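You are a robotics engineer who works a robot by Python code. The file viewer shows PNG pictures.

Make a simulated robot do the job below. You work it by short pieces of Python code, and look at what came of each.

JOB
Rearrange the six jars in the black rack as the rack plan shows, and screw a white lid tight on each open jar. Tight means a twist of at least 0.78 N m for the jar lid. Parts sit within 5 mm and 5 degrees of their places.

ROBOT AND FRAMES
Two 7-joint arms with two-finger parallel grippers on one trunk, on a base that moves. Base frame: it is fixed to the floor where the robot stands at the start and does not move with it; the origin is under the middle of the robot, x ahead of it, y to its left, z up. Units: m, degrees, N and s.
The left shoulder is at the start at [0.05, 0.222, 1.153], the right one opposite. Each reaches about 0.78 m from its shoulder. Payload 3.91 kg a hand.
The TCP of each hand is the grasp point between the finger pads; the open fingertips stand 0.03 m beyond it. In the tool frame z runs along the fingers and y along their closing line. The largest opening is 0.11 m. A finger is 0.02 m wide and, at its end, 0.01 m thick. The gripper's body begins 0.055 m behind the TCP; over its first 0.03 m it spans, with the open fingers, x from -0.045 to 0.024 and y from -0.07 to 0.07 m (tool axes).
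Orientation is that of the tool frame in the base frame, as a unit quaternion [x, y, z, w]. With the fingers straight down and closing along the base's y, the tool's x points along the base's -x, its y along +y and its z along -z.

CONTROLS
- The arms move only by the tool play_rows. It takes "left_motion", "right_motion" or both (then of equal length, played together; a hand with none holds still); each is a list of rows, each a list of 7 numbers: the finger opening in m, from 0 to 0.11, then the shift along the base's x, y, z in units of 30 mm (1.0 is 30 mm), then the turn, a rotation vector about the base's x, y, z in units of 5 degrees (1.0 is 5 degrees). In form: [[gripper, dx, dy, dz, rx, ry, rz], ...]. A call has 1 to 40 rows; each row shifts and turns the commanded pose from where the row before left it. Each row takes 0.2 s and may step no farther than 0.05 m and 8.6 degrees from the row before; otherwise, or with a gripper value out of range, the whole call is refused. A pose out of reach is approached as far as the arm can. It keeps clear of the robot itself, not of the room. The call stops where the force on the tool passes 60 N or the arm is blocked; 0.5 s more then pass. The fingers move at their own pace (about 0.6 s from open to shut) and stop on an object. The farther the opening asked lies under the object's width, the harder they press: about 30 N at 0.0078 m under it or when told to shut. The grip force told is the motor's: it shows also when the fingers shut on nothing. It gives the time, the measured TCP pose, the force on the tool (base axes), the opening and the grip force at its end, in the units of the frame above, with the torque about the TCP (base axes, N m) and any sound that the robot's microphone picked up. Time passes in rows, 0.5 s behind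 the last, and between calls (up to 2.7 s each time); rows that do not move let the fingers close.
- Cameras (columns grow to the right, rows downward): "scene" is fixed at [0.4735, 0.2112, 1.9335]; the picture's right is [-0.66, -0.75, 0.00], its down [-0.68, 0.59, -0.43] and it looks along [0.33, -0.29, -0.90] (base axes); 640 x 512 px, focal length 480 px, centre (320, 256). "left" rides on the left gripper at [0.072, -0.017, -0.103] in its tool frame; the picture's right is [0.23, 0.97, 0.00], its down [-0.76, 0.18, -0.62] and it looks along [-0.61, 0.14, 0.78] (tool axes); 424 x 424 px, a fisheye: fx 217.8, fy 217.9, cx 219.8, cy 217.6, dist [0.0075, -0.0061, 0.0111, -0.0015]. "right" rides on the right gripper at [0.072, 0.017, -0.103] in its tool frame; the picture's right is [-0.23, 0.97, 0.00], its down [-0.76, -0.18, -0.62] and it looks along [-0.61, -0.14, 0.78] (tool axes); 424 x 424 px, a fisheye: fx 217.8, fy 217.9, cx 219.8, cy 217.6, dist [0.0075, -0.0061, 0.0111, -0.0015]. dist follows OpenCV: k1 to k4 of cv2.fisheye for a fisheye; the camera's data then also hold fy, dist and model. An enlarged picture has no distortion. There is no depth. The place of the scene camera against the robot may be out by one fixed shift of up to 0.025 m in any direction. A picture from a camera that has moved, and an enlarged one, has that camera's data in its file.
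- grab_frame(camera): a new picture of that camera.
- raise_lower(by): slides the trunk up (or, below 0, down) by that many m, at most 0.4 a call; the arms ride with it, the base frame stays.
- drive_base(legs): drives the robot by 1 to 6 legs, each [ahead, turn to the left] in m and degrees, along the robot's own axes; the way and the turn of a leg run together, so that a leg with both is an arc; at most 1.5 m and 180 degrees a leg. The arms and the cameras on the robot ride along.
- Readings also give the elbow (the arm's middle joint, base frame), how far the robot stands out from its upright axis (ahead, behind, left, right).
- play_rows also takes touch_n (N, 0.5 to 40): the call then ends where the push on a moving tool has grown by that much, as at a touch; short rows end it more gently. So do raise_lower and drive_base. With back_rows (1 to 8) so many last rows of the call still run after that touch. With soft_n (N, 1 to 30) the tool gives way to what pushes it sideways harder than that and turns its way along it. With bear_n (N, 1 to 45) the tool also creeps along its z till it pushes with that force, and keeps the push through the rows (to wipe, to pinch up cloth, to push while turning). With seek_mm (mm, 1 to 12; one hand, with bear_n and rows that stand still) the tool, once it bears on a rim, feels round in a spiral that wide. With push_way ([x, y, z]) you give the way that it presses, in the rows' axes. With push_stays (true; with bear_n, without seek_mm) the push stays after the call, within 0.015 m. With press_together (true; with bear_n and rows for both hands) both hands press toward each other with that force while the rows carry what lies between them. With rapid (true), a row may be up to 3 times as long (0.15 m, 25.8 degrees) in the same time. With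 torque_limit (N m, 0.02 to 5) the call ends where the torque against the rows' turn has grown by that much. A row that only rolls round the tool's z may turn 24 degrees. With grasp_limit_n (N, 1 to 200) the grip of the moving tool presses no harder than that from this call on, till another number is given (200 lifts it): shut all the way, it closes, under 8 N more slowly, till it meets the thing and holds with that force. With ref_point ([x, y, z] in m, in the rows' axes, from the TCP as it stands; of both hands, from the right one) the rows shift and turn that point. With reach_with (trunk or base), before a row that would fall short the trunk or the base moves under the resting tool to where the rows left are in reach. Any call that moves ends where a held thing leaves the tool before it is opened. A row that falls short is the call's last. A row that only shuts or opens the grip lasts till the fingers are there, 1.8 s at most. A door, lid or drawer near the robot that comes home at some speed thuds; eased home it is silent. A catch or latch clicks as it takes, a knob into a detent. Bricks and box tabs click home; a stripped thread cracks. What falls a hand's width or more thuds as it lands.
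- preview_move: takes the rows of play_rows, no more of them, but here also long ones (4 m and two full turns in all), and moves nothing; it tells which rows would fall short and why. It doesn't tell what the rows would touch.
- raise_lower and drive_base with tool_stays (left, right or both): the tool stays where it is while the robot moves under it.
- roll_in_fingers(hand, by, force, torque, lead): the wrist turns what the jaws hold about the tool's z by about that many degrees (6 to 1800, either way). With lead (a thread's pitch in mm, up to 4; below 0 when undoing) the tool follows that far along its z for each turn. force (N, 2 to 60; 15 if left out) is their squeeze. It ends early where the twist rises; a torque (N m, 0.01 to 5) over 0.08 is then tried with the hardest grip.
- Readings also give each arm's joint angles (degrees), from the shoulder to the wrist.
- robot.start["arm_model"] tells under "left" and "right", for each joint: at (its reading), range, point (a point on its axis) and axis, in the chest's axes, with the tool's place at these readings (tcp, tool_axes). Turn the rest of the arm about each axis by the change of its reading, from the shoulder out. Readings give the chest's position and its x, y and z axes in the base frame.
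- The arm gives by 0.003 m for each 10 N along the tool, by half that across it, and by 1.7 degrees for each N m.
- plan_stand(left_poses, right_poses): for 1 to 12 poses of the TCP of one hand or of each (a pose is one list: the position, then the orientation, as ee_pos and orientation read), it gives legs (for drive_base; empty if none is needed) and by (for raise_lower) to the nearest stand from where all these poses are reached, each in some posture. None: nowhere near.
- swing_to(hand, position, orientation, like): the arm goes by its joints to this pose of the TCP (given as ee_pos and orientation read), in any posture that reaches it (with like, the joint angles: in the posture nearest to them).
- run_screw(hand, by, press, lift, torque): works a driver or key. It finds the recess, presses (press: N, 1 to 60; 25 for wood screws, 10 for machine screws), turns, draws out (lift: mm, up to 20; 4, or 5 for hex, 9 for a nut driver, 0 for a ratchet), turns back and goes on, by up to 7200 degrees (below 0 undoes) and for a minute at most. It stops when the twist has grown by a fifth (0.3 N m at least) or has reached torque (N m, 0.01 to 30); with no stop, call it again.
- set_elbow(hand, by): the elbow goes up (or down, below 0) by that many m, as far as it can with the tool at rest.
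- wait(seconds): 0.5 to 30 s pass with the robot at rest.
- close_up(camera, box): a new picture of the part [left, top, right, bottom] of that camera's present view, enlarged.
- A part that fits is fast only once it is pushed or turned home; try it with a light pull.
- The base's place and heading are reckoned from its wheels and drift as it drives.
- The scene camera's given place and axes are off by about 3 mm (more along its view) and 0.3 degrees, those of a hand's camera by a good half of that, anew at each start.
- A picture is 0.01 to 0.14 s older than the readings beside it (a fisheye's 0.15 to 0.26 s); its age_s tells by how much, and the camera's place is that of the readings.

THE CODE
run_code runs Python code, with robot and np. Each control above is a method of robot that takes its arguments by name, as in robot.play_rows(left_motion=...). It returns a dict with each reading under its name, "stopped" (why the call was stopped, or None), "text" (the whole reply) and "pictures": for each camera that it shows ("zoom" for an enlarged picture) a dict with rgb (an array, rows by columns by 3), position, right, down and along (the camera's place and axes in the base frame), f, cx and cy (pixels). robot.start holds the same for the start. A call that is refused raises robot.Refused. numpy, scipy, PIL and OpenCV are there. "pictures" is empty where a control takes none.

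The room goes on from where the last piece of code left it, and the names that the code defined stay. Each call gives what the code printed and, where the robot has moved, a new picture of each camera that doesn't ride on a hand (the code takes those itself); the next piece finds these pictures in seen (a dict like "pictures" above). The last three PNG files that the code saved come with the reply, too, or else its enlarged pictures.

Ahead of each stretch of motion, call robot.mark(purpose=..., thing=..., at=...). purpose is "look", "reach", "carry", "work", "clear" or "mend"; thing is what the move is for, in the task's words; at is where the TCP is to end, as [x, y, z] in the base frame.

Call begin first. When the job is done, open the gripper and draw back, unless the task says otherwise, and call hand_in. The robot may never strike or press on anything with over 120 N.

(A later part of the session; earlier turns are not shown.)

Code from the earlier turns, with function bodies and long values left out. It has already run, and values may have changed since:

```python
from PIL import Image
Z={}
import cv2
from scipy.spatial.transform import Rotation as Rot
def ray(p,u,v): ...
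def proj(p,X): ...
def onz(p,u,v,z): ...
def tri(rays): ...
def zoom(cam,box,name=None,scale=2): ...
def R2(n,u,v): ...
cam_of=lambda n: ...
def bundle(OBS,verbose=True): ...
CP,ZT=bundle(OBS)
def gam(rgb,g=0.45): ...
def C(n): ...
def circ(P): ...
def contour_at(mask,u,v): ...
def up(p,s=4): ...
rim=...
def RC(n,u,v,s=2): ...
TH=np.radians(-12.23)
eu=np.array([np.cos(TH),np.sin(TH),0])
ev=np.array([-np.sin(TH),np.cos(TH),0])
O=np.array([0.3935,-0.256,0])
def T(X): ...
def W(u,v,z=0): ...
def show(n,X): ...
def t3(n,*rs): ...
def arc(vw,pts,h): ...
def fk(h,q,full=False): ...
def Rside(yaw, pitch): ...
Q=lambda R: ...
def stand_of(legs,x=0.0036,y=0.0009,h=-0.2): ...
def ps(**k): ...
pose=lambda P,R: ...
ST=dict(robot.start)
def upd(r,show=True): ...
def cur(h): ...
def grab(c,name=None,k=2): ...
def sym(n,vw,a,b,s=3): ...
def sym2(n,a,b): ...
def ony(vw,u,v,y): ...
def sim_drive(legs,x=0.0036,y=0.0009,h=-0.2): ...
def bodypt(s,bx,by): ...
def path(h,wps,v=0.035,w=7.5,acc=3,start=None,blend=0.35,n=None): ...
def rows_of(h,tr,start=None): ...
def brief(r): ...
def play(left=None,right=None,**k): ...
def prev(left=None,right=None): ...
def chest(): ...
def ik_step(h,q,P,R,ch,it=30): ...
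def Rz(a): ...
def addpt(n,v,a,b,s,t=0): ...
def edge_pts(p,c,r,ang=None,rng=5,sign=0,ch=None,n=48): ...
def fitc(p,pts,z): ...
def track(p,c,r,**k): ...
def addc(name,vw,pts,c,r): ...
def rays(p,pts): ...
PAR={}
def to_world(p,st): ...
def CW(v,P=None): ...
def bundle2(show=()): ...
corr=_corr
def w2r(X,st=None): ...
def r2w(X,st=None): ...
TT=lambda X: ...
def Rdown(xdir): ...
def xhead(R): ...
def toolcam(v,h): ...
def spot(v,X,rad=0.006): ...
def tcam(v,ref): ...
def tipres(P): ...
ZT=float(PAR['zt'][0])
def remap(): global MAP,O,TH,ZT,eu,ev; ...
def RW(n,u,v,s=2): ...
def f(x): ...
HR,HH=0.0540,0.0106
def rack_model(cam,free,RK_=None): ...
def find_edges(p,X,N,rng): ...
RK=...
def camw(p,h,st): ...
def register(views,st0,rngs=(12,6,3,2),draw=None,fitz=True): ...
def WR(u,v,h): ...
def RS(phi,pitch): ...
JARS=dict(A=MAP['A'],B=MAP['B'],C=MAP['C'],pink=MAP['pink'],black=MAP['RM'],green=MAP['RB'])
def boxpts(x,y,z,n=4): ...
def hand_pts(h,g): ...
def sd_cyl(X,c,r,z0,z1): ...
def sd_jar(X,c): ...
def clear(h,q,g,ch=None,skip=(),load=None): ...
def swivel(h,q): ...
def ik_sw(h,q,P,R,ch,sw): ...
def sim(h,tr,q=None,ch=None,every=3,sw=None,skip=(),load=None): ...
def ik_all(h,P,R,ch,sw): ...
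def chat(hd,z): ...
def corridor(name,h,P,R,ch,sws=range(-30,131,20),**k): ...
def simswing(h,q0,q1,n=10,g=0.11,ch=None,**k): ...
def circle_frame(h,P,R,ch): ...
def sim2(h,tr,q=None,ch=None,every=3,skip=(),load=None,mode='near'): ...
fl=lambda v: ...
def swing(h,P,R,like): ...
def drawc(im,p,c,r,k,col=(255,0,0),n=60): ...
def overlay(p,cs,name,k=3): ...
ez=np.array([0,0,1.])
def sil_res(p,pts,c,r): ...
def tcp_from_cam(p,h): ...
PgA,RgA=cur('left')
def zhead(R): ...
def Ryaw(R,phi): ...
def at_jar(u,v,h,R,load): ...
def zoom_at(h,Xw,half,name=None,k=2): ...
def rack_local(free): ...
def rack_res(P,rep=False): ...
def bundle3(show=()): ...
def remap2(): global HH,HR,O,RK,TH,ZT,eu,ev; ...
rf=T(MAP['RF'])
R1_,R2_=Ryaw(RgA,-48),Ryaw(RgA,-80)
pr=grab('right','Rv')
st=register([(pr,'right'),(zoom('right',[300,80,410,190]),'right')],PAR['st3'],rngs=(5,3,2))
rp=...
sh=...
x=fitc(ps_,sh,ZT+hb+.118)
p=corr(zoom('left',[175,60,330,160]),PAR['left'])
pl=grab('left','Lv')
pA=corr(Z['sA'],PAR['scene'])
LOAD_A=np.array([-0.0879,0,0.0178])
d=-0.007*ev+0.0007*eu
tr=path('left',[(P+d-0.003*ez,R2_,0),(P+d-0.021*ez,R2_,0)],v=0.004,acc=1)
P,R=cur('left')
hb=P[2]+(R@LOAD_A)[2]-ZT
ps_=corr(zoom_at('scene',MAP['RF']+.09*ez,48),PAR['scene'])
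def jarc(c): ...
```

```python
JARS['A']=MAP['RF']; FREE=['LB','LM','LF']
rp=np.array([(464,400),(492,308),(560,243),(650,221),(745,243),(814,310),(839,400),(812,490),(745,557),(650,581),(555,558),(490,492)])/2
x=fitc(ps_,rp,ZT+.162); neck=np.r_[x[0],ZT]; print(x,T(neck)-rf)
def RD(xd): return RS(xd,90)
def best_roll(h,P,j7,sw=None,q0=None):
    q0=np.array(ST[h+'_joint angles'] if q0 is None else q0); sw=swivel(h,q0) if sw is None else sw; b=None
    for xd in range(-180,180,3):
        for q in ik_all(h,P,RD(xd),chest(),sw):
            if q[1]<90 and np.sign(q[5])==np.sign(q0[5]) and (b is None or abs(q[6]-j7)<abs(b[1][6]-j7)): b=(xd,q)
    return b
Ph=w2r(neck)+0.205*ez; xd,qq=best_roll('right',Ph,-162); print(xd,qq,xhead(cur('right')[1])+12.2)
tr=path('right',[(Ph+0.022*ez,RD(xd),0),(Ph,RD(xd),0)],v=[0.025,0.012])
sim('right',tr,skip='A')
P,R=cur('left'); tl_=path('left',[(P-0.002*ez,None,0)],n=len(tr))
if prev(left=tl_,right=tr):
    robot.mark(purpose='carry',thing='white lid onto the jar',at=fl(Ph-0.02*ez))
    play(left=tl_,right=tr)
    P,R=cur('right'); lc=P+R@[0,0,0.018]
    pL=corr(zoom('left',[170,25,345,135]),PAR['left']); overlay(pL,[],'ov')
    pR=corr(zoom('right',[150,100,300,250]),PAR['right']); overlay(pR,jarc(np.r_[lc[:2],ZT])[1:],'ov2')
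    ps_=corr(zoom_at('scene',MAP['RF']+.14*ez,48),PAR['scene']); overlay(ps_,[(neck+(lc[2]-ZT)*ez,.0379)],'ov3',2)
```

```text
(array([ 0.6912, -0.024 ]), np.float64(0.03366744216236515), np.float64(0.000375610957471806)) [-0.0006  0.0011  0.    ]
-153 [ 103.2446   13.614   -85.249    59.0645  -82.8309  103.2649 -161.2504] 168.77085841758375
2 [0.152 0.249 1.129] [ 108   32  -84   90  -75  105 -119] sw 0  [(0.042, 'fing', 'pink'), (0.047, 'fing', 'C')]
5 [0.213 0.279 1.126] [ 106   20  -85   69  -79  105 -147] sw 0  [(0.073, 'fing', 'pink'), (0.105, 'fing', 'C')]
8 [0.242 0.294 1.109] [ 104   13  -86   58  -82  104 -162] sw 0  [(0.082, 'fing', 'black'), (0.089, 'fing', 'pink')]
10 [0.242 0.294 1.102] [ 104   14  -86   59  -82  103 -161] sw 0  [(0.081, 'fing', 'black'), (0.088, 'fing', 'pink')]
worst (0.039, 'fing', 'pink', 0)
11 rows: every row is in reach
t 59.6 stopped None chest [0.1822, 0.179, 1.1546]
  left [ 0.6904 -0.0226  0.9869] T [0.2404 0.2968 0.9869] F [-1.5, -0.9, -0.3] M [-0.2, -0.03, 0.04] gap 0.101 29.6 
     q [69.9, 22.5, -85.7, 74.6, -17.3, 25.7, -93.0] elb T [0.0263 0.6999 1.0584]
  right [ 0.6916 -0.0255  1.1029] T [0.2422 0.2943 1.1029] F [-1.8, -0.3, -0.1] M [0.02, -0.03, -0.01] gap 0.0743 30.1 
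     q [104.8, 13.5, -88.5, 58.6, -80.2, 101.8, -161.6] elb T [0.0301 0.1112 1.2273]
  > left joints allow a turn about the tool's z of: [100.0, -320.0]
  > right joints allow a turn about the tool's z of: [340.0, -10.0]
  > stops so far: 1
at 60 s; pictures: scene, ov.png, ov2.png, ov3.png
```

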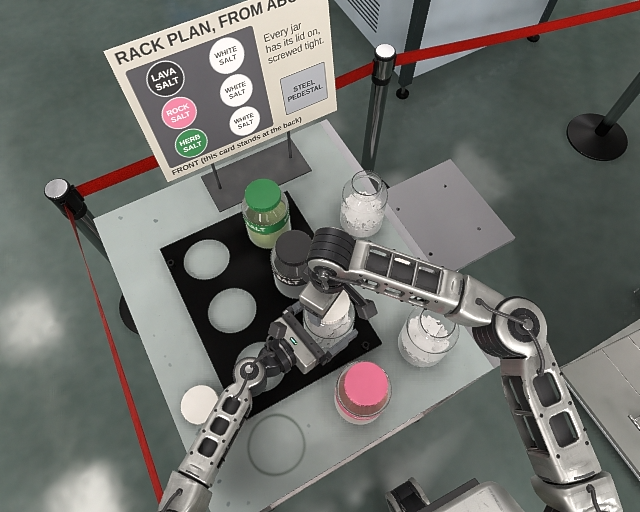

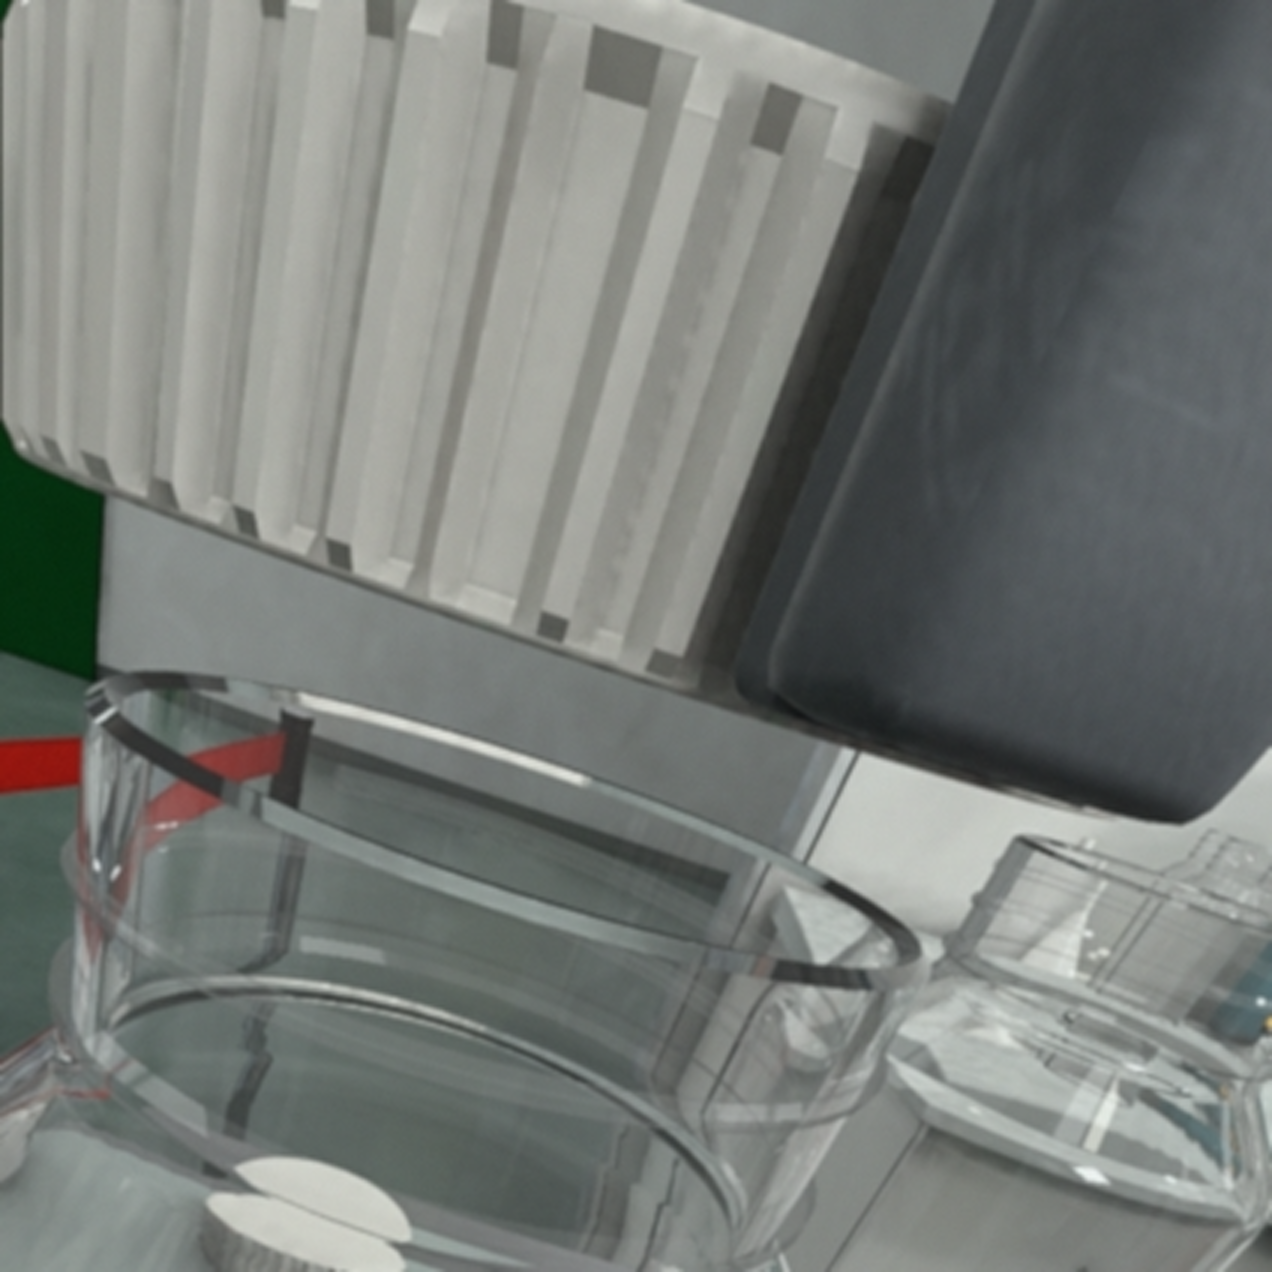

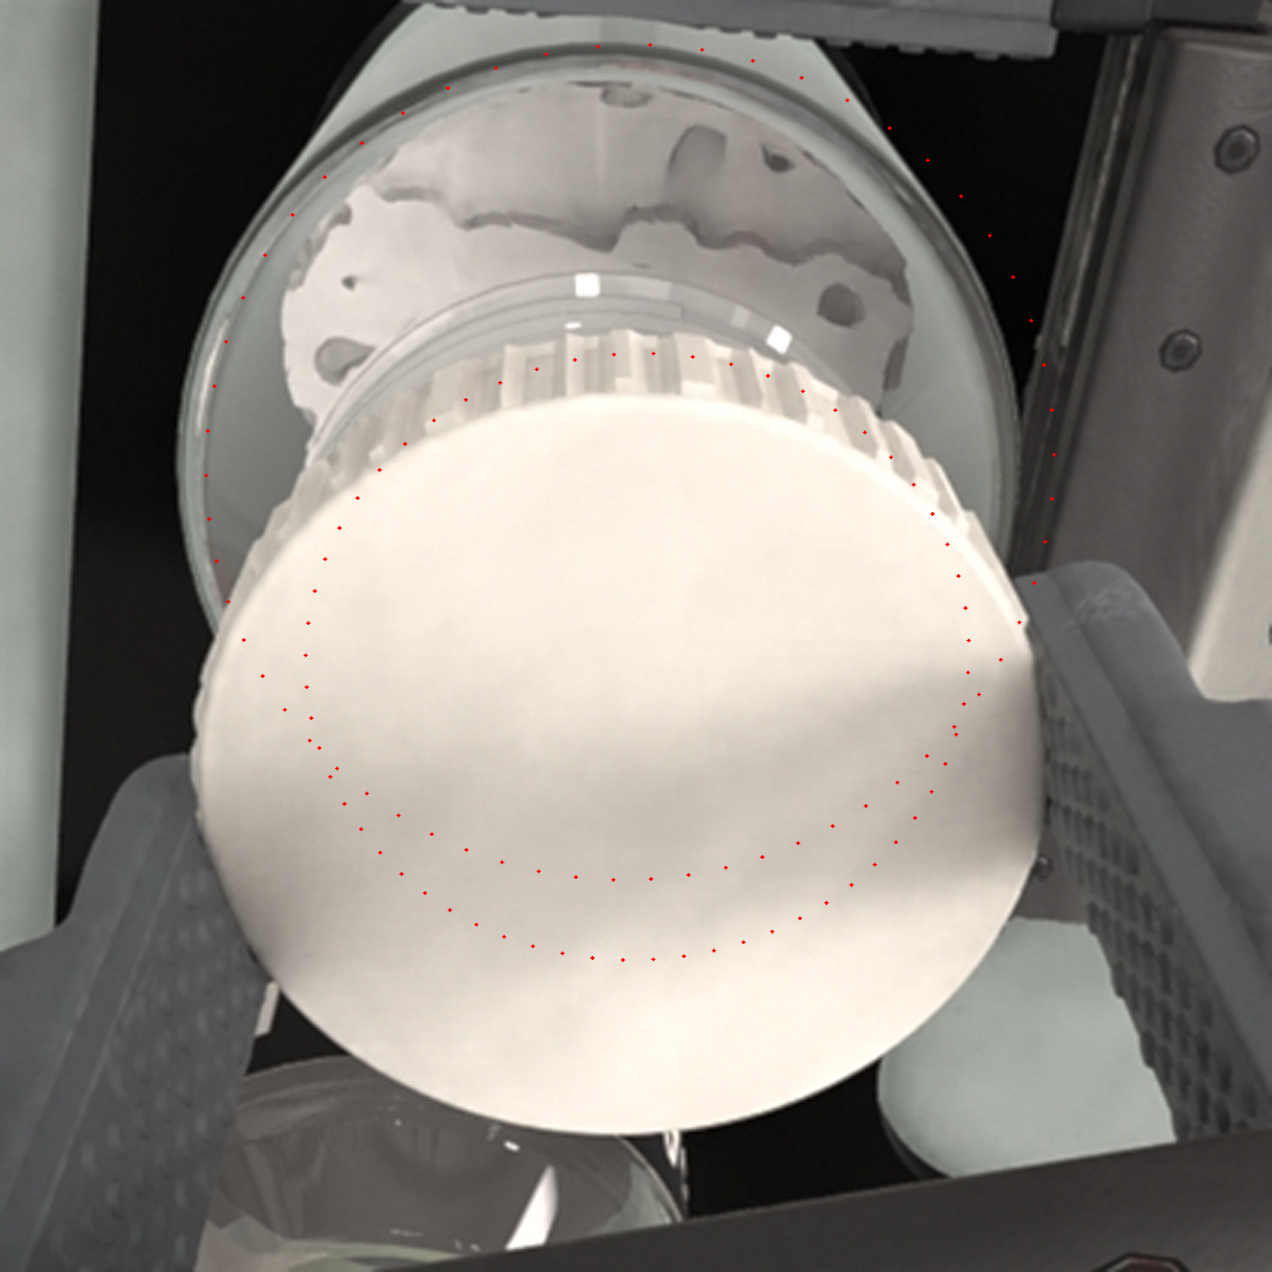

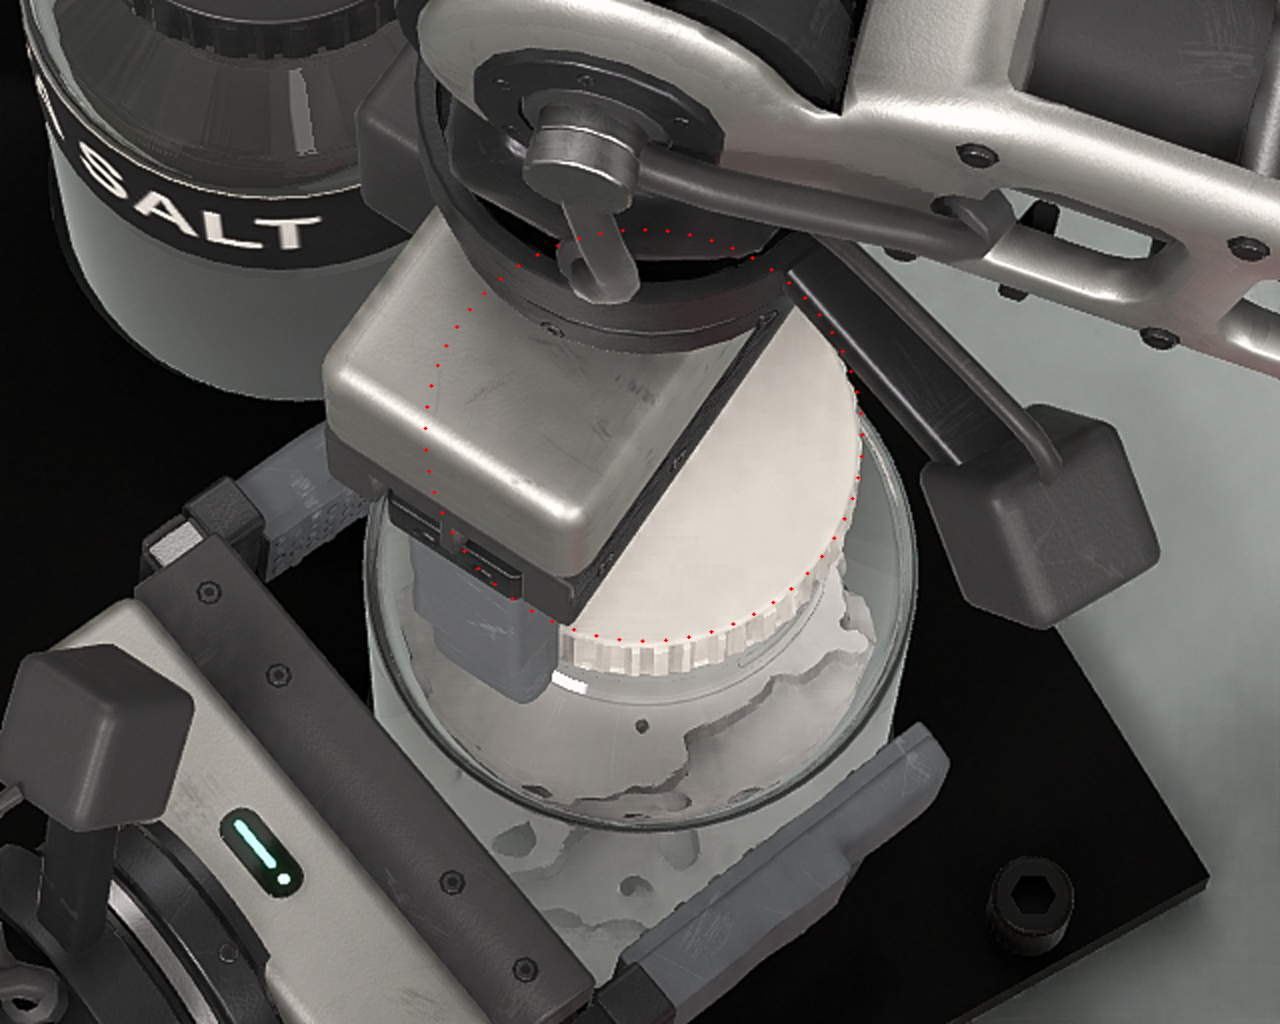

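```python
pts,c1,r1,sd=track(pR,lc,0.0379,sign=1,ang=xhead(R)+np.r_[-55:56:5,130:231:5]); print('R lid',c1,r1,sd,lc)
shp=np.array([(177,470),(195,340),(260,205),(400,97),(600,42),(800,92),(935,210),(1000,340),(1021,470),(195,575)])/3
for h in(.116,.118,.12): x=fitc(pR,shp,ZT+h); print('R shoulder',h,x,x[0]-c1[:2])
nb=np.array([(308,450),(370,352),(470,294),(600,270),(720,288),(810,335),(880,405)])/3
for h in(.138,.142): x=fitc(pR,nb,ZT+h); print('R bead',h,x,x[0]-c1[:2])
pts,c2,r2,sd=track(ps_,neck+(lc[2]-ZT)*ez,0.0379,sign=1,ang=np.arange(120,260,4),rng=4); print('S lid',c2,r2,sd,c2-neck)
shs=np.array([(362,560),(385,665),(470,775),(640,832),(800,785),(890,680),(918,560),(885,440)])/2
x=fitc(ps_,shs,ZT+.118); print('S shoulder',x,x[0]-neck[:2])
Pc,Rc=tcp_from_cam(pR,'right'); print('cam tcp',Pc-P,'z axis',Rc[:,2],R[:,2])
Pc,Rc=tcp_from_cam(pL,'left'); print('left',Pc-cur('left')[0],np.degrees(Rot.from_matrix(Rc@R2_.T).as_rotvec()),np.degrees(Rot.from_matrix(cur('left')[1]@R2_.T).as_rotvec()))
def level_view(h,target,name,fov=0.06,box=None,n=1000):
    """side view with vertical lines vertical, from a hand camera"""
    p=corr(zoom(h,box) if box else robot.grab_frame(camera=h)['pictures'][h],PAR[h]); d=target-p['position']; d[2]=0; d/=np.linalg.norm(d); s_=np.cross(d,ez)
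    g=(np.arange(n)+.5)/n*2*fov-fov; X=target+g[None,:,None]*s_-g[:,None,None]*ez; uv=(proj(p,X.reshape(-1,3))-.5).astype(np.float32).reshape(n,n,2)
    im=cv2.remap(p['rgb'],uv[...,0],uv[...,1],cv2.INTER_CUBIC); Image.fromarray(im[n//5:-n//5]).save(name+'.png'); print('right in view =',s_,'mm/px',2000*fov/n); return p
level_view('left',w2r(neck)+.16*ez,'side',box=[160,10,365,160]);
```

```text
R lid [ 0.6911 -0.0273  1.0849] 0.0374742025277566 0.00016855695267365632 [ 0.6916 -0.0255  1.0849]
R shoulder 0.116 (array([ 0.6918, -0.0294]), np.float64(0.05186527024789868), np.float64(0.00021948880214582285)) [ 0.0008 -0.0021]
R shoulder 0.118 (array([ 0.691 , -0.0294]), np.float64(0.05133017161211709), np.float64(0.00021721319958651562)) [-0.     -0.0021]
R shoulder 0.12 (array([ 0.6902, -0.0295]), np.float64(0.05079506425049623), np.float64(0.0002149380293136498)) [-0.0008 -0.0021]
R bead 0.138 (array([ 0.6943, -0.0286]), np.float64(0.037626474454906675), np.float64(0.00028559974289678845)) [ 0.0032 -0.0013]
R bead 0.142 (array([ 0.6924, -0.0287]), np.float64(0.03674998739311387), np.float64(0.0002788216717518313)) [ 0.0014 -0.0014]
S lid [ 0.691  -0.023   1.0849] 0.03815185494074853 0.00036591608206645794 [-0.0002  0.0009  0.1879]
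S shoulder (array([ 0.6913, -0.0251]), np.float64(0.05167359462845326), np.float64(0.000220077819689535)) [ 0.0001 -0.0011]
cam tcp [ 0.0006 -0.0016 -0.0015] z axis [-0.0005 -0.0033 -1.    ] [-0.0017 -0.0022 -1.    ]
left [-0.0001  0.0005 -0.0007] [-0.2141  0.046   0.2842] [-0.0752  0.0109  0.467 ]
right in view = [-0.9841  0.1776  0.    ] mm/px 0.12
at 60 s; pictures: side.png
```

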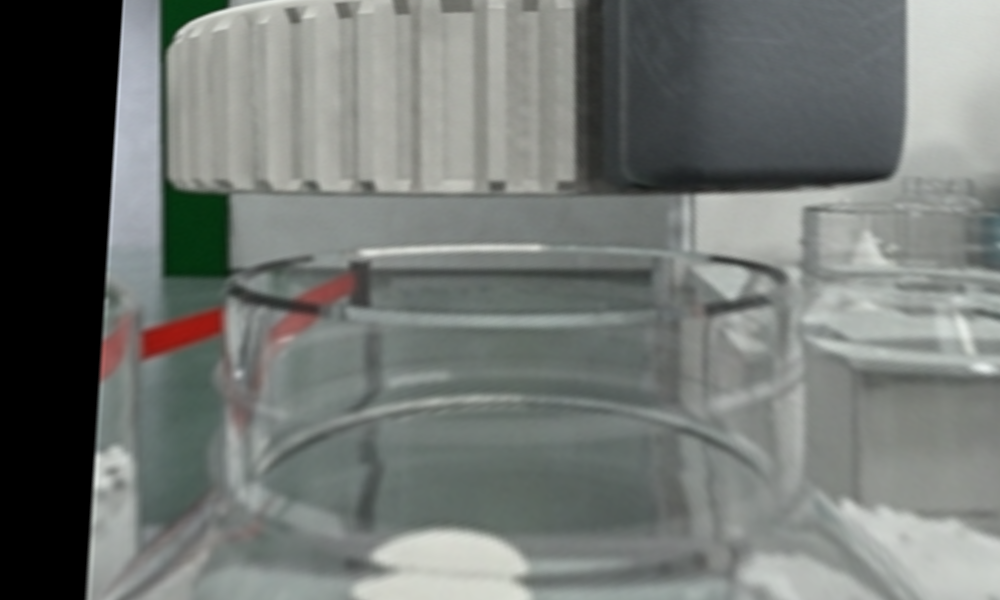

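```python
P,R=cur('right'); d=np.array([0.0001,-0.0019,0])
tr=path('right',[(P+d-0.004*ez,RD(xd),0),(P+d-0.024*ez,None,0)],v=0.004,acc=1)
r=play(right=tr,touch_n=4)
print('lid top height',cur('right')[0][2]-0.018-ZT)
level_view('left',w2r(neck)+.16*ez,'side',box=[160,10,365,160]);
```

```text
t 61.8 stopped stopped in row 8 (right hand): the force on the tool changed by as much as was asked; the commanded pose now lies on the row's line, as far along as the tool got chest [0.1822, 0.179, 1.1545]
  left [ 0.6905 -0.0226  0.9869] T [0.2405 0.2969 0.9869] F [1.3, -0.4, -2.4] M [0.04, 0.02, -0.02] gap 0.101 29.7 
     q [70.0, 22.5, -85.8, 74.7, -17.4, 25.6, -92.9] elb T [0.0213 0.6986 1.0612]
  right [ 0.6907 -0.0283  1.0807] T [0.2419 0.2913 1.0807] F [-0.5, -0.7, -0.3] M [0.07, 0.0, 0.01] gap 0.0743 29.4 
     q [102.8, 15.0, -88.8, 61.1, -81.0, 99.6, -161.2] elb T [0.0302 0.1006 1.2209]
  > right joints allow a turn about the tool's z of: [340.0, -10.0]
  > stops so far: 1
  > stopped in row 8 (right hand): the force on the tool changed by as much as was asked; the commanded pose now lies on the row's line, as far along as the tool got
lid top height 0.16574626431180806
right in view = [-0.9842  0.177   0.    ] mm/px 0.12
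at 62 s; pictures: scene, side.png
```

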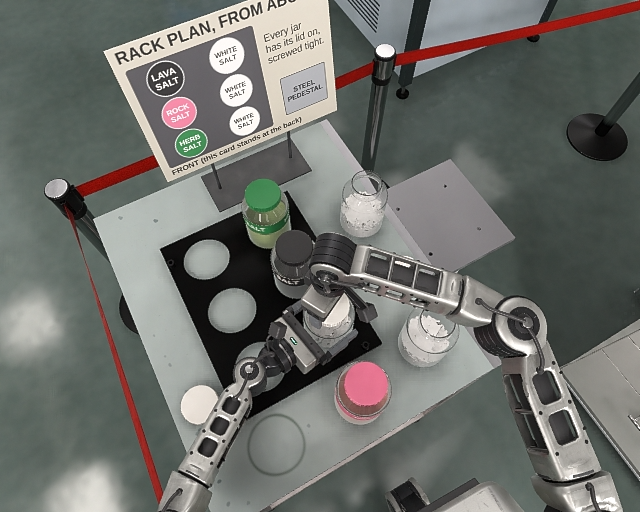

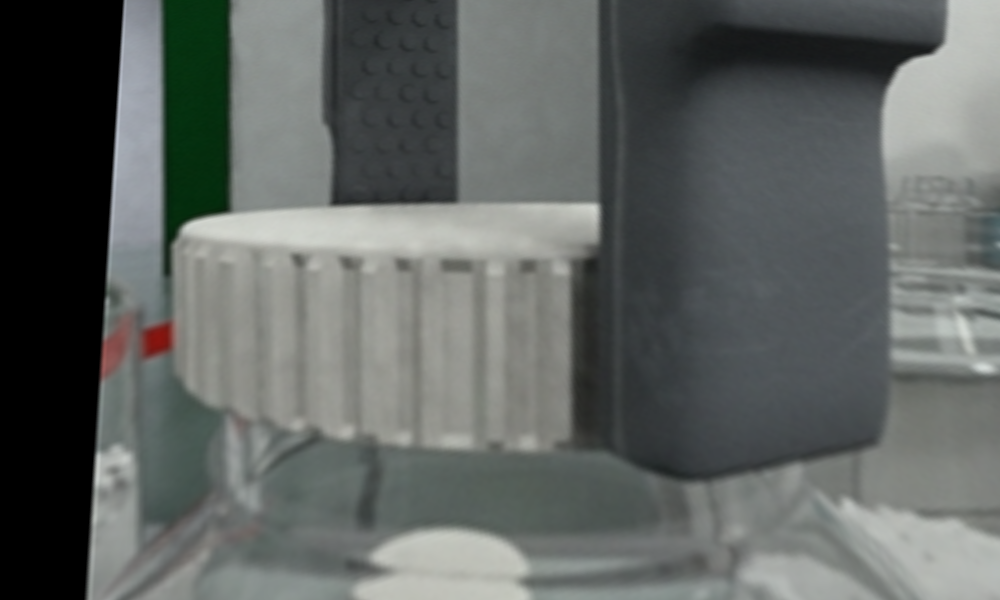

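```python
TURN=0
def twist(h,steps,**k):
    global TURN
    j0=ST[h+'_joint angles'][6]; z0=cur(h)[0][2]
    r=upd(robot.play_rows(**{h+'_motion':[[0.0,0,0,0,0,0,-s/5] for s in steps]},**k),False); brief(r)
    d=(ST[h+'_joint angles'][6]-j0)*(1 if h=='right' else -1); TURN+=d; print('turned',round(d,1),'total',round(TURN,1),'dz',round(cur(h)[0][2]-z0,4)); return r
robot.mark(purpose='work',thing='screw the white lid tight',at=fl(cur('right')[0]-0.003*ez))
r=twist('right',[8,14]+[18]*11+[10],bear_n=4,torque_limit=0.3)
level_view('left',w2r(neck)+.16*ez,'side',box=[160,10,365,160]);
```

```text
t 65.1 stopped None chest [0.1823, 0.1791, 1.1546]
  left [ 0.691  -0.024   0.9854] T [0.2413 0.2956 0.9854] F [2.7, -0.4, -4.5] M [0.02, 0.14, 0.0] gap 0.101 30.0 
     q [70.1, 22.4, -85.9, 74.4, -17.4, 25.8, -92.8] elb T [0.0213 0.6986 1.0612]
  right [ 0.69   -0.0268  1.0792] T [0.2409 0.2926 1.0792] F [-3.2, 1.6, 1.9] M [0.05, -0.04, 0.06] gap 0.0743 30.3 
     q [106.9, 14.4, -97.2, 60.8, -74.1, 95.9, 67.8] elb T [0.0284 0.1042 1.2326]
  > right joints allow a turn about the tool's z of: [110.0, -240.0]
  > stops so far: 1
turned 229.0 total 229.0 dz -0.0015
right in view = [-0.9806  0.1958  0.    ] mm/px 0.12
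at 65 s; pictures: scene, side.png
```

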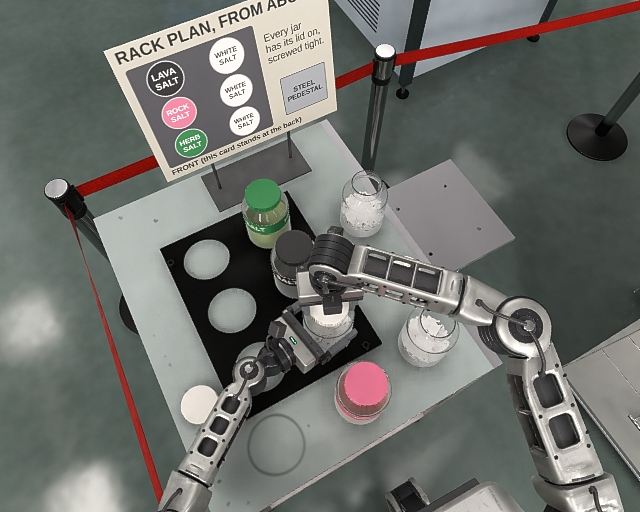

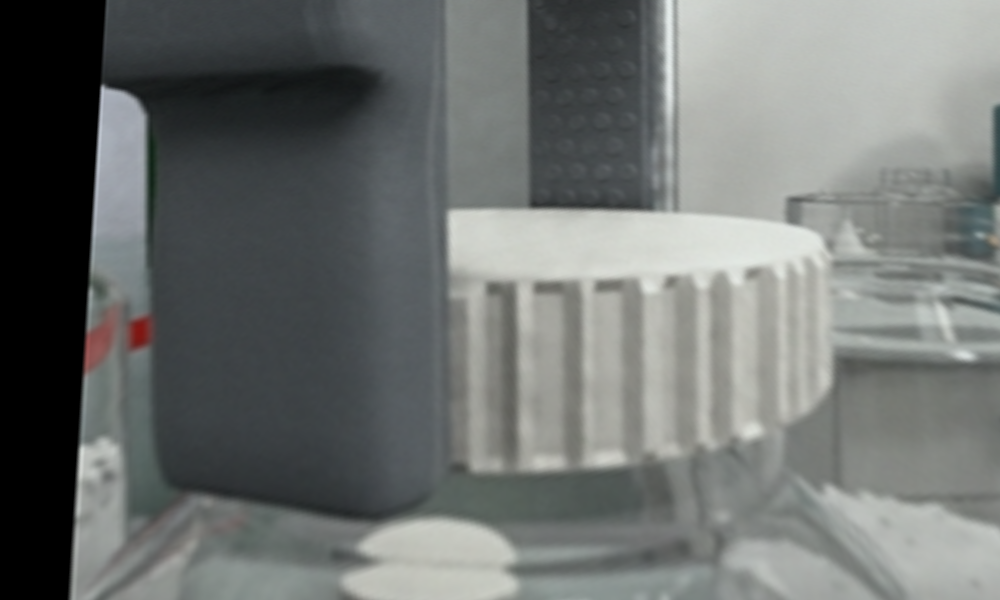

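```python
r=twist('right',[6.25]*16,bear_n=4,torque_limit=0.4)
level_view('left',w2r(neck)+.16*ez,'side',box=[160,10,365,160]);
```

```text
t 68.7 stopped None chest [0.1824, 0.179, 1.1546]
  left [ 0.6905 -0.0244  0.9863] T [0.2409 0.2951 0.9863] F [1.8, 1.1, -4.6] M [0.04, 0.06, -0.06] gap 0.101 30.3 
     q [69.9, 22.4, -85.7, 74.4, -17.4, 25.9, -93.1] elb T [0.023  0.6983 1.0592]
  right [ 0.6907 -0.0277  1.0783] T [0.2418 0.2919 1.0783] F [-1.4, 0.4, 2.4] M [0.12, 0.14, 0.09] gap 0.0743 30.2 
     q [110.0, 14.3, -103.4, 61.4, -68.9, 92.1, 167.0] elb T [0.0249 0.1046 1.2468]
  > right joints allow a turn about the tool's z of: [10.0, -340.0]
  > stops so far: 1
turned 99.2 total 328.2 dz -0.0009
right in view = [-0.9828  0.1848  0.    ] mm/px 0.12
at 69 s; pictures: scene, side.png
```

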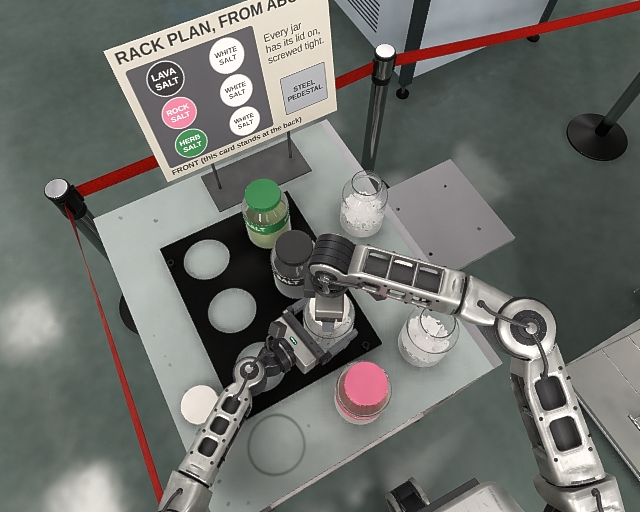

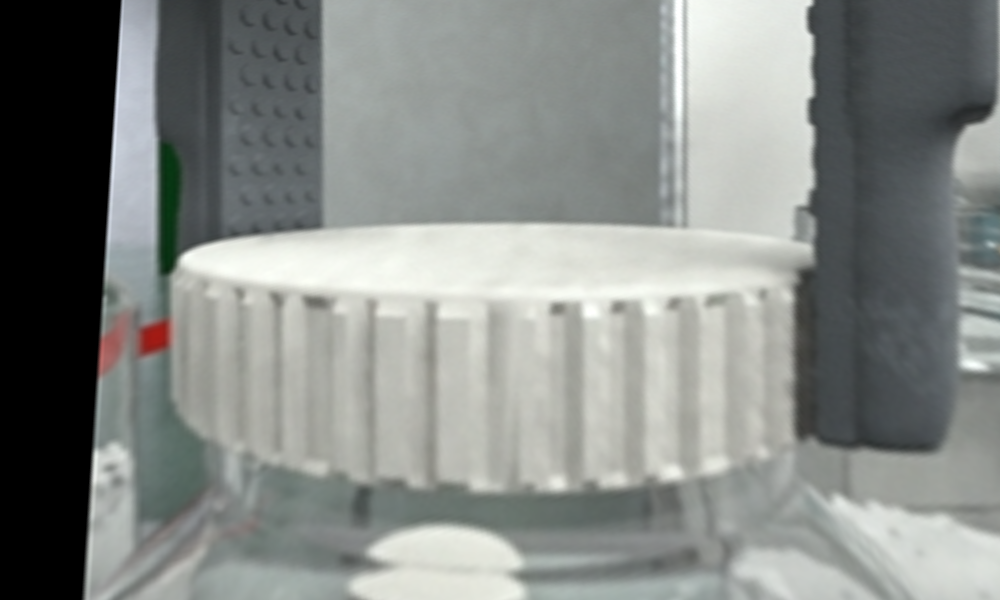

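```python
def regrip(h,back):
    n=int(np.ceil(back/22)); steps=[back/n]*n; steps[0]/=2; steps.append(steps[0])
    rows=[[0.087,0,0,0,0,0,0]]+[[0.087,0,0,0,0,0,s/5] for s in steps]+[[0.087,0,0,0,0,0,0],[0.0,0,0,0,0,0,0]]
    r=upd(robot.play_rows(**{h+'_motion':rows}),False); brief(r); return r
r=regrip('right',170)
if r['stopped'] is None and abs(ST['right_finger_gap']-0.0743)<0.002:
    r=twist('right',[6]*25,bear_n=4,torque_limit=0.4)
level_view('left',w2r(neck)+.16*ez,'side',box=[160,10,365,160]);
```

```text
t 72.2 stopped None chest [0.1824, 0.179, 1.1546]
  left [ 0.6908 -0.0243  0.9863] T [0.2412 0.2953 0.9863] F [0.8, -0.6, -4.4] M [-0.02, 0.05, 0.01] gap 0.101 29.9 
     q [69.9, 22.5, -85.6, 74.5, -17.3, 25.7, -93.1] elb T [0.023  0.6983 1.0592]
  right [ 0.6918 -0.0281  1.076 ] T [0.243  0.2918 1.076 ] F [0.1, 0.8, 0.0] M [-0.01, 0.0, 0.01] gap 0.0742 30.3 
     q [103.7, 14.6, -91.6, 60.9, -79.4, 98.3, -1.5] elb T [0.0303 0.1028 1.221 ]
  > left_mean force: [0.6, -0.5, -4.33]
  > right_mean force: [-0.88, 0.51, -0.1]
  > right joints allow a turn about the tool's z of: [190.0, -170.0]
  > stops so far: 1
t 73.4 stopped stopped in row 4 (right hand): the torque grew by the amount asked; the commanded pose is now the measured one chest [0.1824, 0.1789, 1.1546]
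  left [ 0.6908 -0.0249  0.9863] T [0.2413 0.2947 0.9863] F [0.0, -1.7, -3.9] M [-0.16, -0.13, 0.5] gap 0.101 29.9 
     q [69.8, 22.5, -85.6, 74.7, -17.4, 25.2, -93.0] elb T [0.023  0.6983 1.0592]
  right [ 0.6923 -0.0282  1.0771] T [0.2435 0.2918 1.0771] F [0.2, -1.3, -0.4] M [0.04, 0.03, -0.48] gap 0.0742 29.6 
     q [103.8, 14.6, -92.0, 60.9, -79.2, 98.2, 10.3] elb T [0.0303 0.1028 1.221 ]
  > right joints allow a turn about the tool's z of: [160.0, -180.0]
  > stops so far: 1
  > stopped in row 4 (right hand): the torque grew by the amount asked; the commanded pose is now the measured one
turned 11.8 total 340.0 dz 0.0011
right in view = [-0.9831  0.1829  0.    ] mm/px 0.12
at 73 s; pictures: scene, side.png
```

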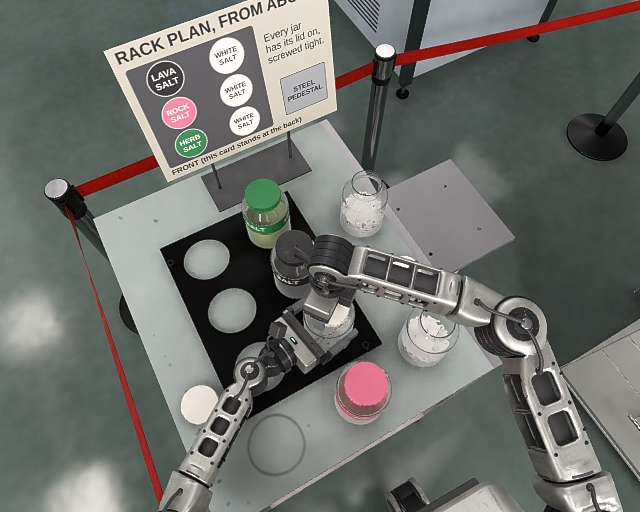

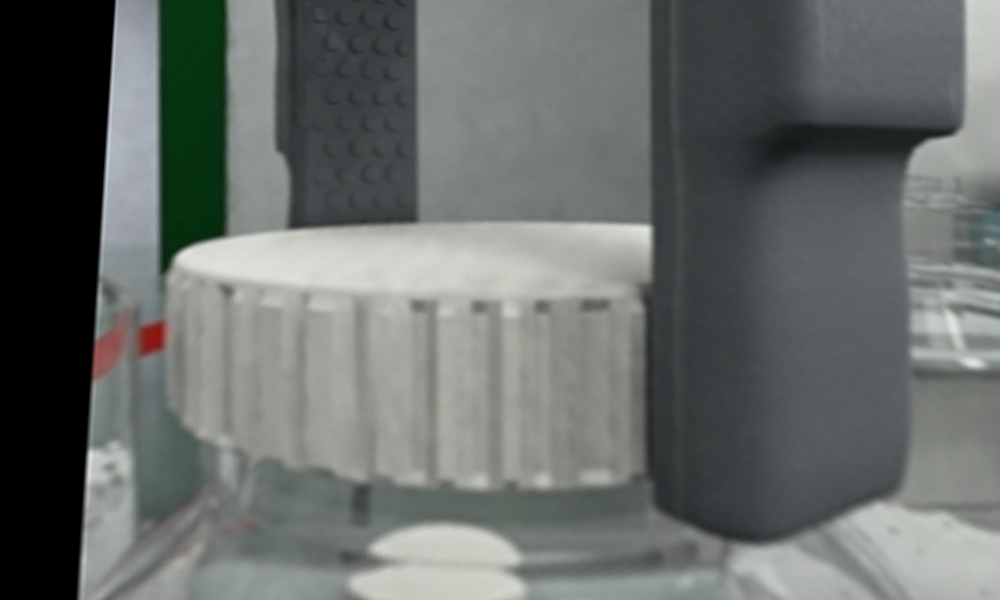

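```python
r=twist('right',[2]*12,torque_limit=0.52)
grab('left','Lw',2);
```

```text
t 74.6 stopped stopped in row 4 (right hand): the torque grew by the amount asked; the commanded pose is now the measured one chest [0.1824, 0.1789, 1.1546]
  left [ 0.6908 -0.0242  0.9863] T [0.2411 0.2954 0.9863] F [0.3, 0.1, -4.8] M [-0.2, -0.09, 0.33] gap 0.101 30.7 
     q [69.9, 22.1, -85.5, 73.4, -17.4, 27.6, -93.3] elb T [0.022  0.6974 1.0589]
  right [ 0.6912 -0.0268  1.0754] T [0.2421 0.2929 1.0754] F [0.0, -0.3, 0.2] M [0.05, 0.0, -0.39] gap 0.0742 30.4 
     q [103.8, 14.6, -92.0, 60.9, -79.1, 98.1, 13.4] elb T [0.0303 0.1028 1.221 ]
  > right joints allow a turn about the tool's z of: [160.0, -180.0]
  > stops so far: 1
  > stopped in row 4 (right hand): the torque grew by the amount asked; the commanded pose is now the measured one
turned 3.1 total 343.1 dz -0.0017
at 75 s; pictures: scene, Lw.png
```

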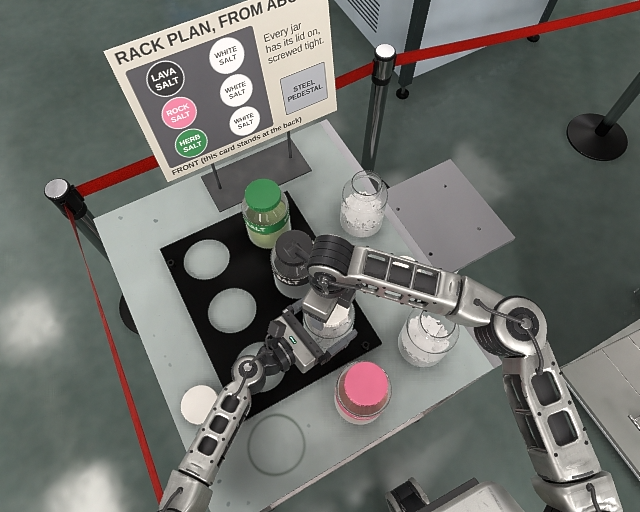

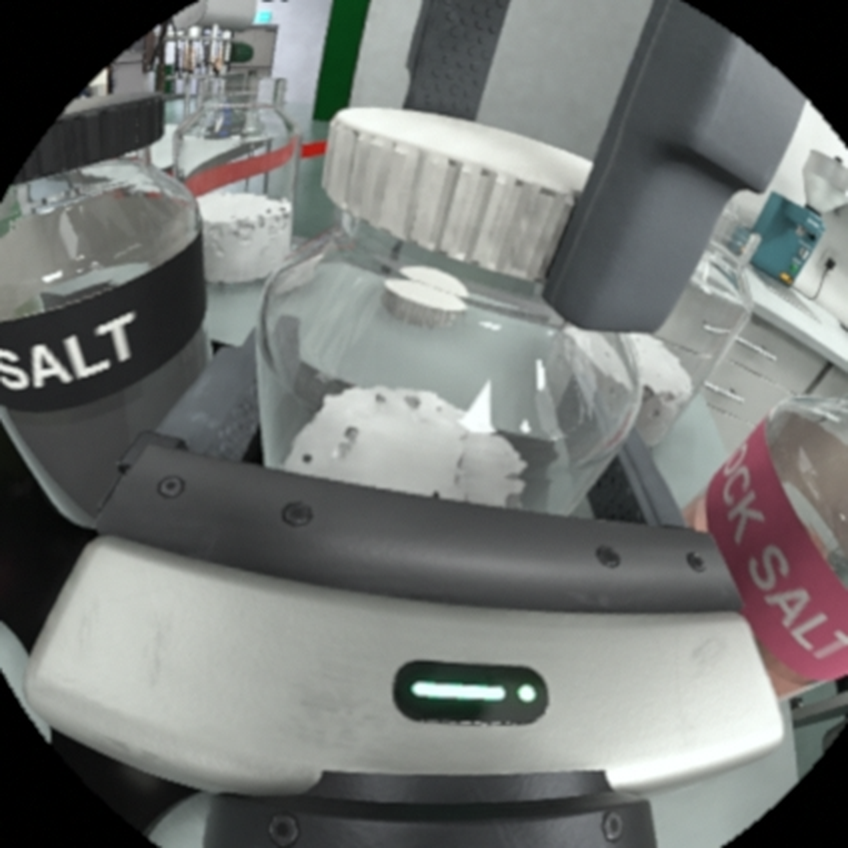

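```python
r=twist('right',[2,2],torque_limit=0.9)
```

```text
t 75.3 stopped None chest [0.1824, 0.179, 1.1546]
  left [ 0.6912 -0.0238  0.9863] T [0.2415 0.2958 0.9863] F [0.5, 0.3, -3.9] M [-0.11, 0.01, -0.54] gap 0.101 30.1 
     q [70.1, 21.7, -85.4, 71.9, -17.3, 30.3, -93.6] elb T [0.0255 0.6941 1.0592]
  right [ 0.6919 -0.0261  1.0762] T [0.2426 0.2937 1.0762] F [-0.8, -0.8, 0.5] M [0.0, -0.01, 0.57] gap 0.0742 30.5 
     q [103.9, 14.6, -92.1, 61.1, -79.0, 98.1, 15.5] elb T [0.0303 0.1028 1.221 ]
  > right joints allow a turn about the tool's z of: [160.0, -190.0]
  > stops so far: 1
turned 2.1 total 345.2 dz 0.0008
at 75 s; pictures: scene
```

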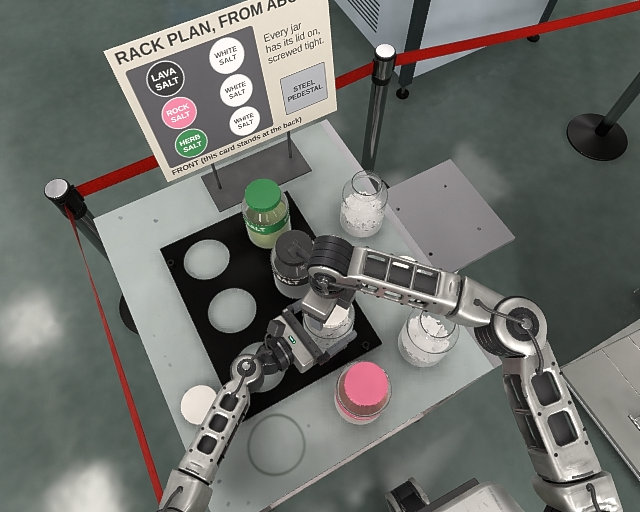

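```python
def tighten(h,goal=1.0):
    o='left' if h=='right' else 'right'
    for i in range(5):
        m=ST[h+'_wrist_torque'][2]
        if m>=goal-0.05: break
        d=float(np.clip((goal+0.1-m)/0.2,1.5,6)); r=twist(h,[d/2,d/2])
        if r['stopped'] or 'crack' in r['text']: break
    print('twist now',ST[h+'_wrist_torque'][2],ST[o+'_wrist_torque'][2])
tighten('right')
grab('left','Lw',2);
```

```text
t 75.9 stopped None chest [0.1825, 0.179, 1.1546]
  left [ 0.6911 -0.0238  0.9863] T [0.2414 0.2958 0.9863] F [2.2, 0.1, -5.8] M [-0.05, 0.06, -0.74] gap 0.101 29.6 
     q [70.0, 21.6, -85.3, 71.6, -17.3, 30.8, -93.7] elb T [0.0263 0.6932 1.0579]
  right [ 0.6918 -0.0262  1.0761] T [0.2426 0.2936 1.0761] F [-2.0, -0.9, 0.7] M [-0.01, 0.0, 0.81] gap 0.0742 29.7 
     q [103.9, 14.6, -92.2, 61.1, -78.9, 98.1, 18.1] elb T [0.0298 0.1047 1.2238]
  > right joints allow a turn about the tool's z of: [150.0, -190.0]
  > stops so far: 1
turned 2.6 total 347.8 dz -0.0001
t 76.4 stopped None chest [0.1825, 0.179, 1.1546]
  left [ 0.6911 -0.0238  0.9863] T [0.2414 0.2958 0.9863] F [1.4, 0.6, -4.9] M [-0.11, -0.01, -0.82] gap 0.101 30.5 
     q [70.1, 21.5, -85.3, 71.5, -17.3, 30.9, -93.7] elb T [0.0263 0.6932 1.0579]
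  right [ 0.6918 -0.0262  1.0761] T [0.2426 0.2936 1.0761] F [-1.8, -0.4, 0.9] M [0.02, 0.02, 0.9] gap 0.0742 30.3 
     q [103.9, 14.6, -92.2, 61.1, -78.9, 98.1, 19.4] elb T [0.0298 0.1047 1.2238]
  > right joints allow a turn about the tool's z of: [150.0, -190.0]
  > stops so far: 1
turned 1.3 total 349.1 dz 0.0
t 77.0 stopped None chest [0.1825, 0.179, 1.1546]
  left [ 0.6911 -0.0238  0.9863] T [0.2414 0.2958 0.9863] F [1.5, 0.7, -5.2] M [0.0, 0.01, -0.91] gap 0.101 30.4 
     q [70.1, 21.5, -85.3, 71.5, -17.2, 31.1, -93.7] elb T [0.0263 0.6932 1.0579]
  right [ 0.6918 -0.0263  1.0761] T [0.2426 0.2935 1.0761] F [-1.1, -0.1, 1.9] M [-0.05, -0.03, 0.9] gap 0.0742 29.8 
     q [104.0, 14.6, -92.2, 61.1, -78.8, 98.1, 20.6] elb T [0.0298 0.1047 1.2238]
  > right joints allow a turn about the tool's z of: [150.0, -190.0]
  > stops so far: 1
turned 1.2 total 350.3 dz 0.0
t 77.5 stopped None chest [0.1825, 0.179, 1.1546]
  left [ 0.691  -0.0238  0.9863] T [0.2413 0.2958 0.9863] F [2.1, 0.7, -6.3] M [-0.07, 0.02, -0.93] gap 0.101 29.8 
     q [70.1, 21.5, -85.3, 71.3, -17.2, 31.3, -93.7] elb T [0.0263 0.6932 1.0579]
  right [ 0.6917 -0.0263  1.0761] T [0.2425 0.2935 1.0761] F [-1.0, -0.9, 1.2] M [0.0, -0.01, 1.0] gap 0.0742 30.7 
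     q [104.0, 14.6, -92.3, 61.1, -78.7, 98.1, 22.1] elb T [0.0298 0.1047 1.2238]
  > right joints allow a turn about the tool's z of: [150.0, -190.0]
  > stops so far: 1
turned 1.5 total 351.8 dz 0.0
twist now 1.0 -0.93
at 77 s; pictures: scene, Lw.png
```

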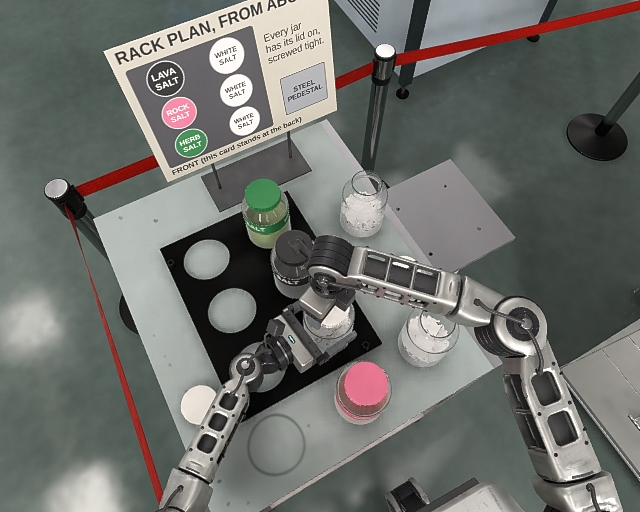

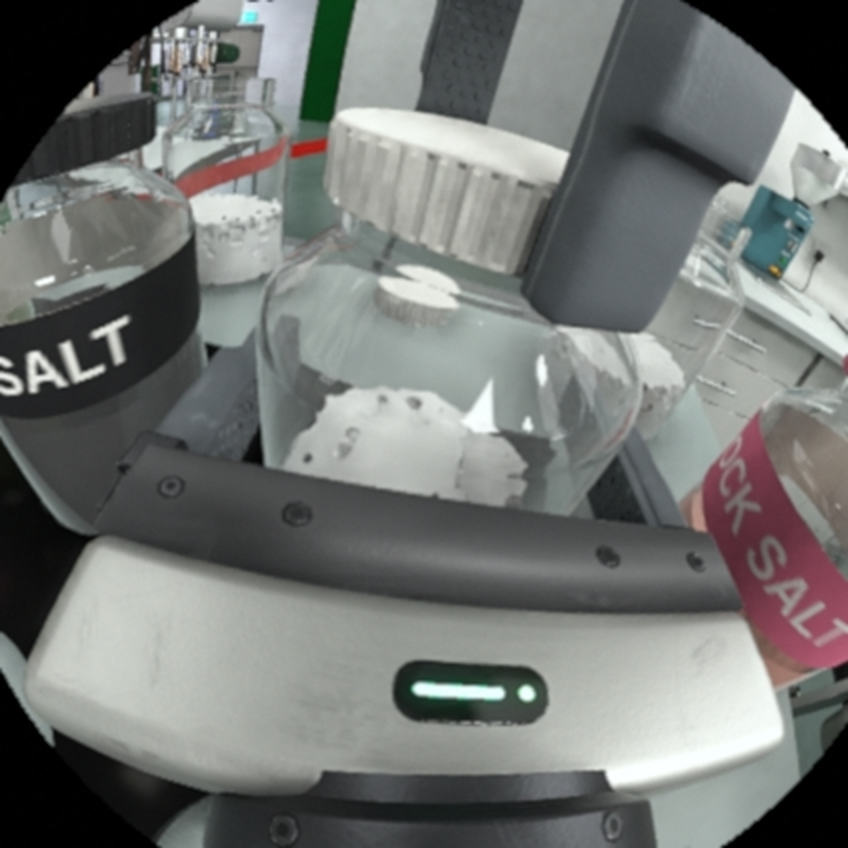

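```python
PL,RL=cur('left'); PR,RR=cur('right'); print(xhead(RR)+12.2,zhead(RL)+12.2)
hd=lambda R:np.r_[R[:2,2]/np.linalg.norm(R[:2,2]),0]
trR=path('right',[(PR+0.045*ez,RR,0.1),(WR(.30,.24,.26),RS(38,50),0.1)],start=(PR,RR,0.095),v=0.025)
trL=path('left',[(PL-0.085*hd(R2_),RL,0.11),(WR(.15,.47,.125),RL,0.11)],start=(PL,RL,0.11),v=[0.018,0.028])
sim('right',trR); sim('left',trL); prev(left=trL,right=trR)
```

```text
23.67743542445756 -83.16203096389877
2 [0.244 0.292 1.108] [107  14 -91  58 -78 100  20] sw 5  [(0.018, 'fing', 'A'), (0.083, 'fing', 'black')]
5 [0.267 0.271 1.136] [108  24 -87  68 -82  88  15] sw 1  [(0.044, 'fing', 'A'), (0.076, 'fing', 'black')]
8 [0.294 0.246 1.153] [104  35 -83  77 -86  72   7] sw -5  [(0.061, 'fing', 'A'), (0.085, 'fing', 'black')]
10 [0.3   0.24  1.157] [103  37 -81  78 -86  68   4] sw -6  [(0.066, 'fing', 'A'), (0.088, 'fing', 'black')]
worst (0.008, 'fing', 'A', 0)
2 [0.237 0.32  0.986] [ 70  26 -85  74 -17  33 -94] sw -8  [(0.0, 'fing', 'A'), (0.025, 'fing', 'pink')]
5 [0.227 0.369 0.987] [ 69  34 -84  80 -17  35 -95] sw -7  [(0.015, 'fing', 'A'), (0.03, 'box', 'table')]
8 [0.19  0.423 1.004] [ 68  47 -84  93 -16  35 -94] sw -4  [(0.035, 'fing', 'pink'), (0.046, 'box', 'table')]
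11 [0.153 0.467 1.021] [ 68  58 -83 104 -15  36 -94] sw -2  [(0.063, 'box', 'table'), (0.069, 'fing', 'pink')]
12 [0.15  0.47  1.022] [ 68  59 -82 104 -15  36 -94] sw -1  [(0.065, 'box', 'table'), (0.071, 'body', 'table')]
worst (0.0, 'fing', 'A', 2)
13 rows: every row is in reach
at 77 s; pictures: scene
```

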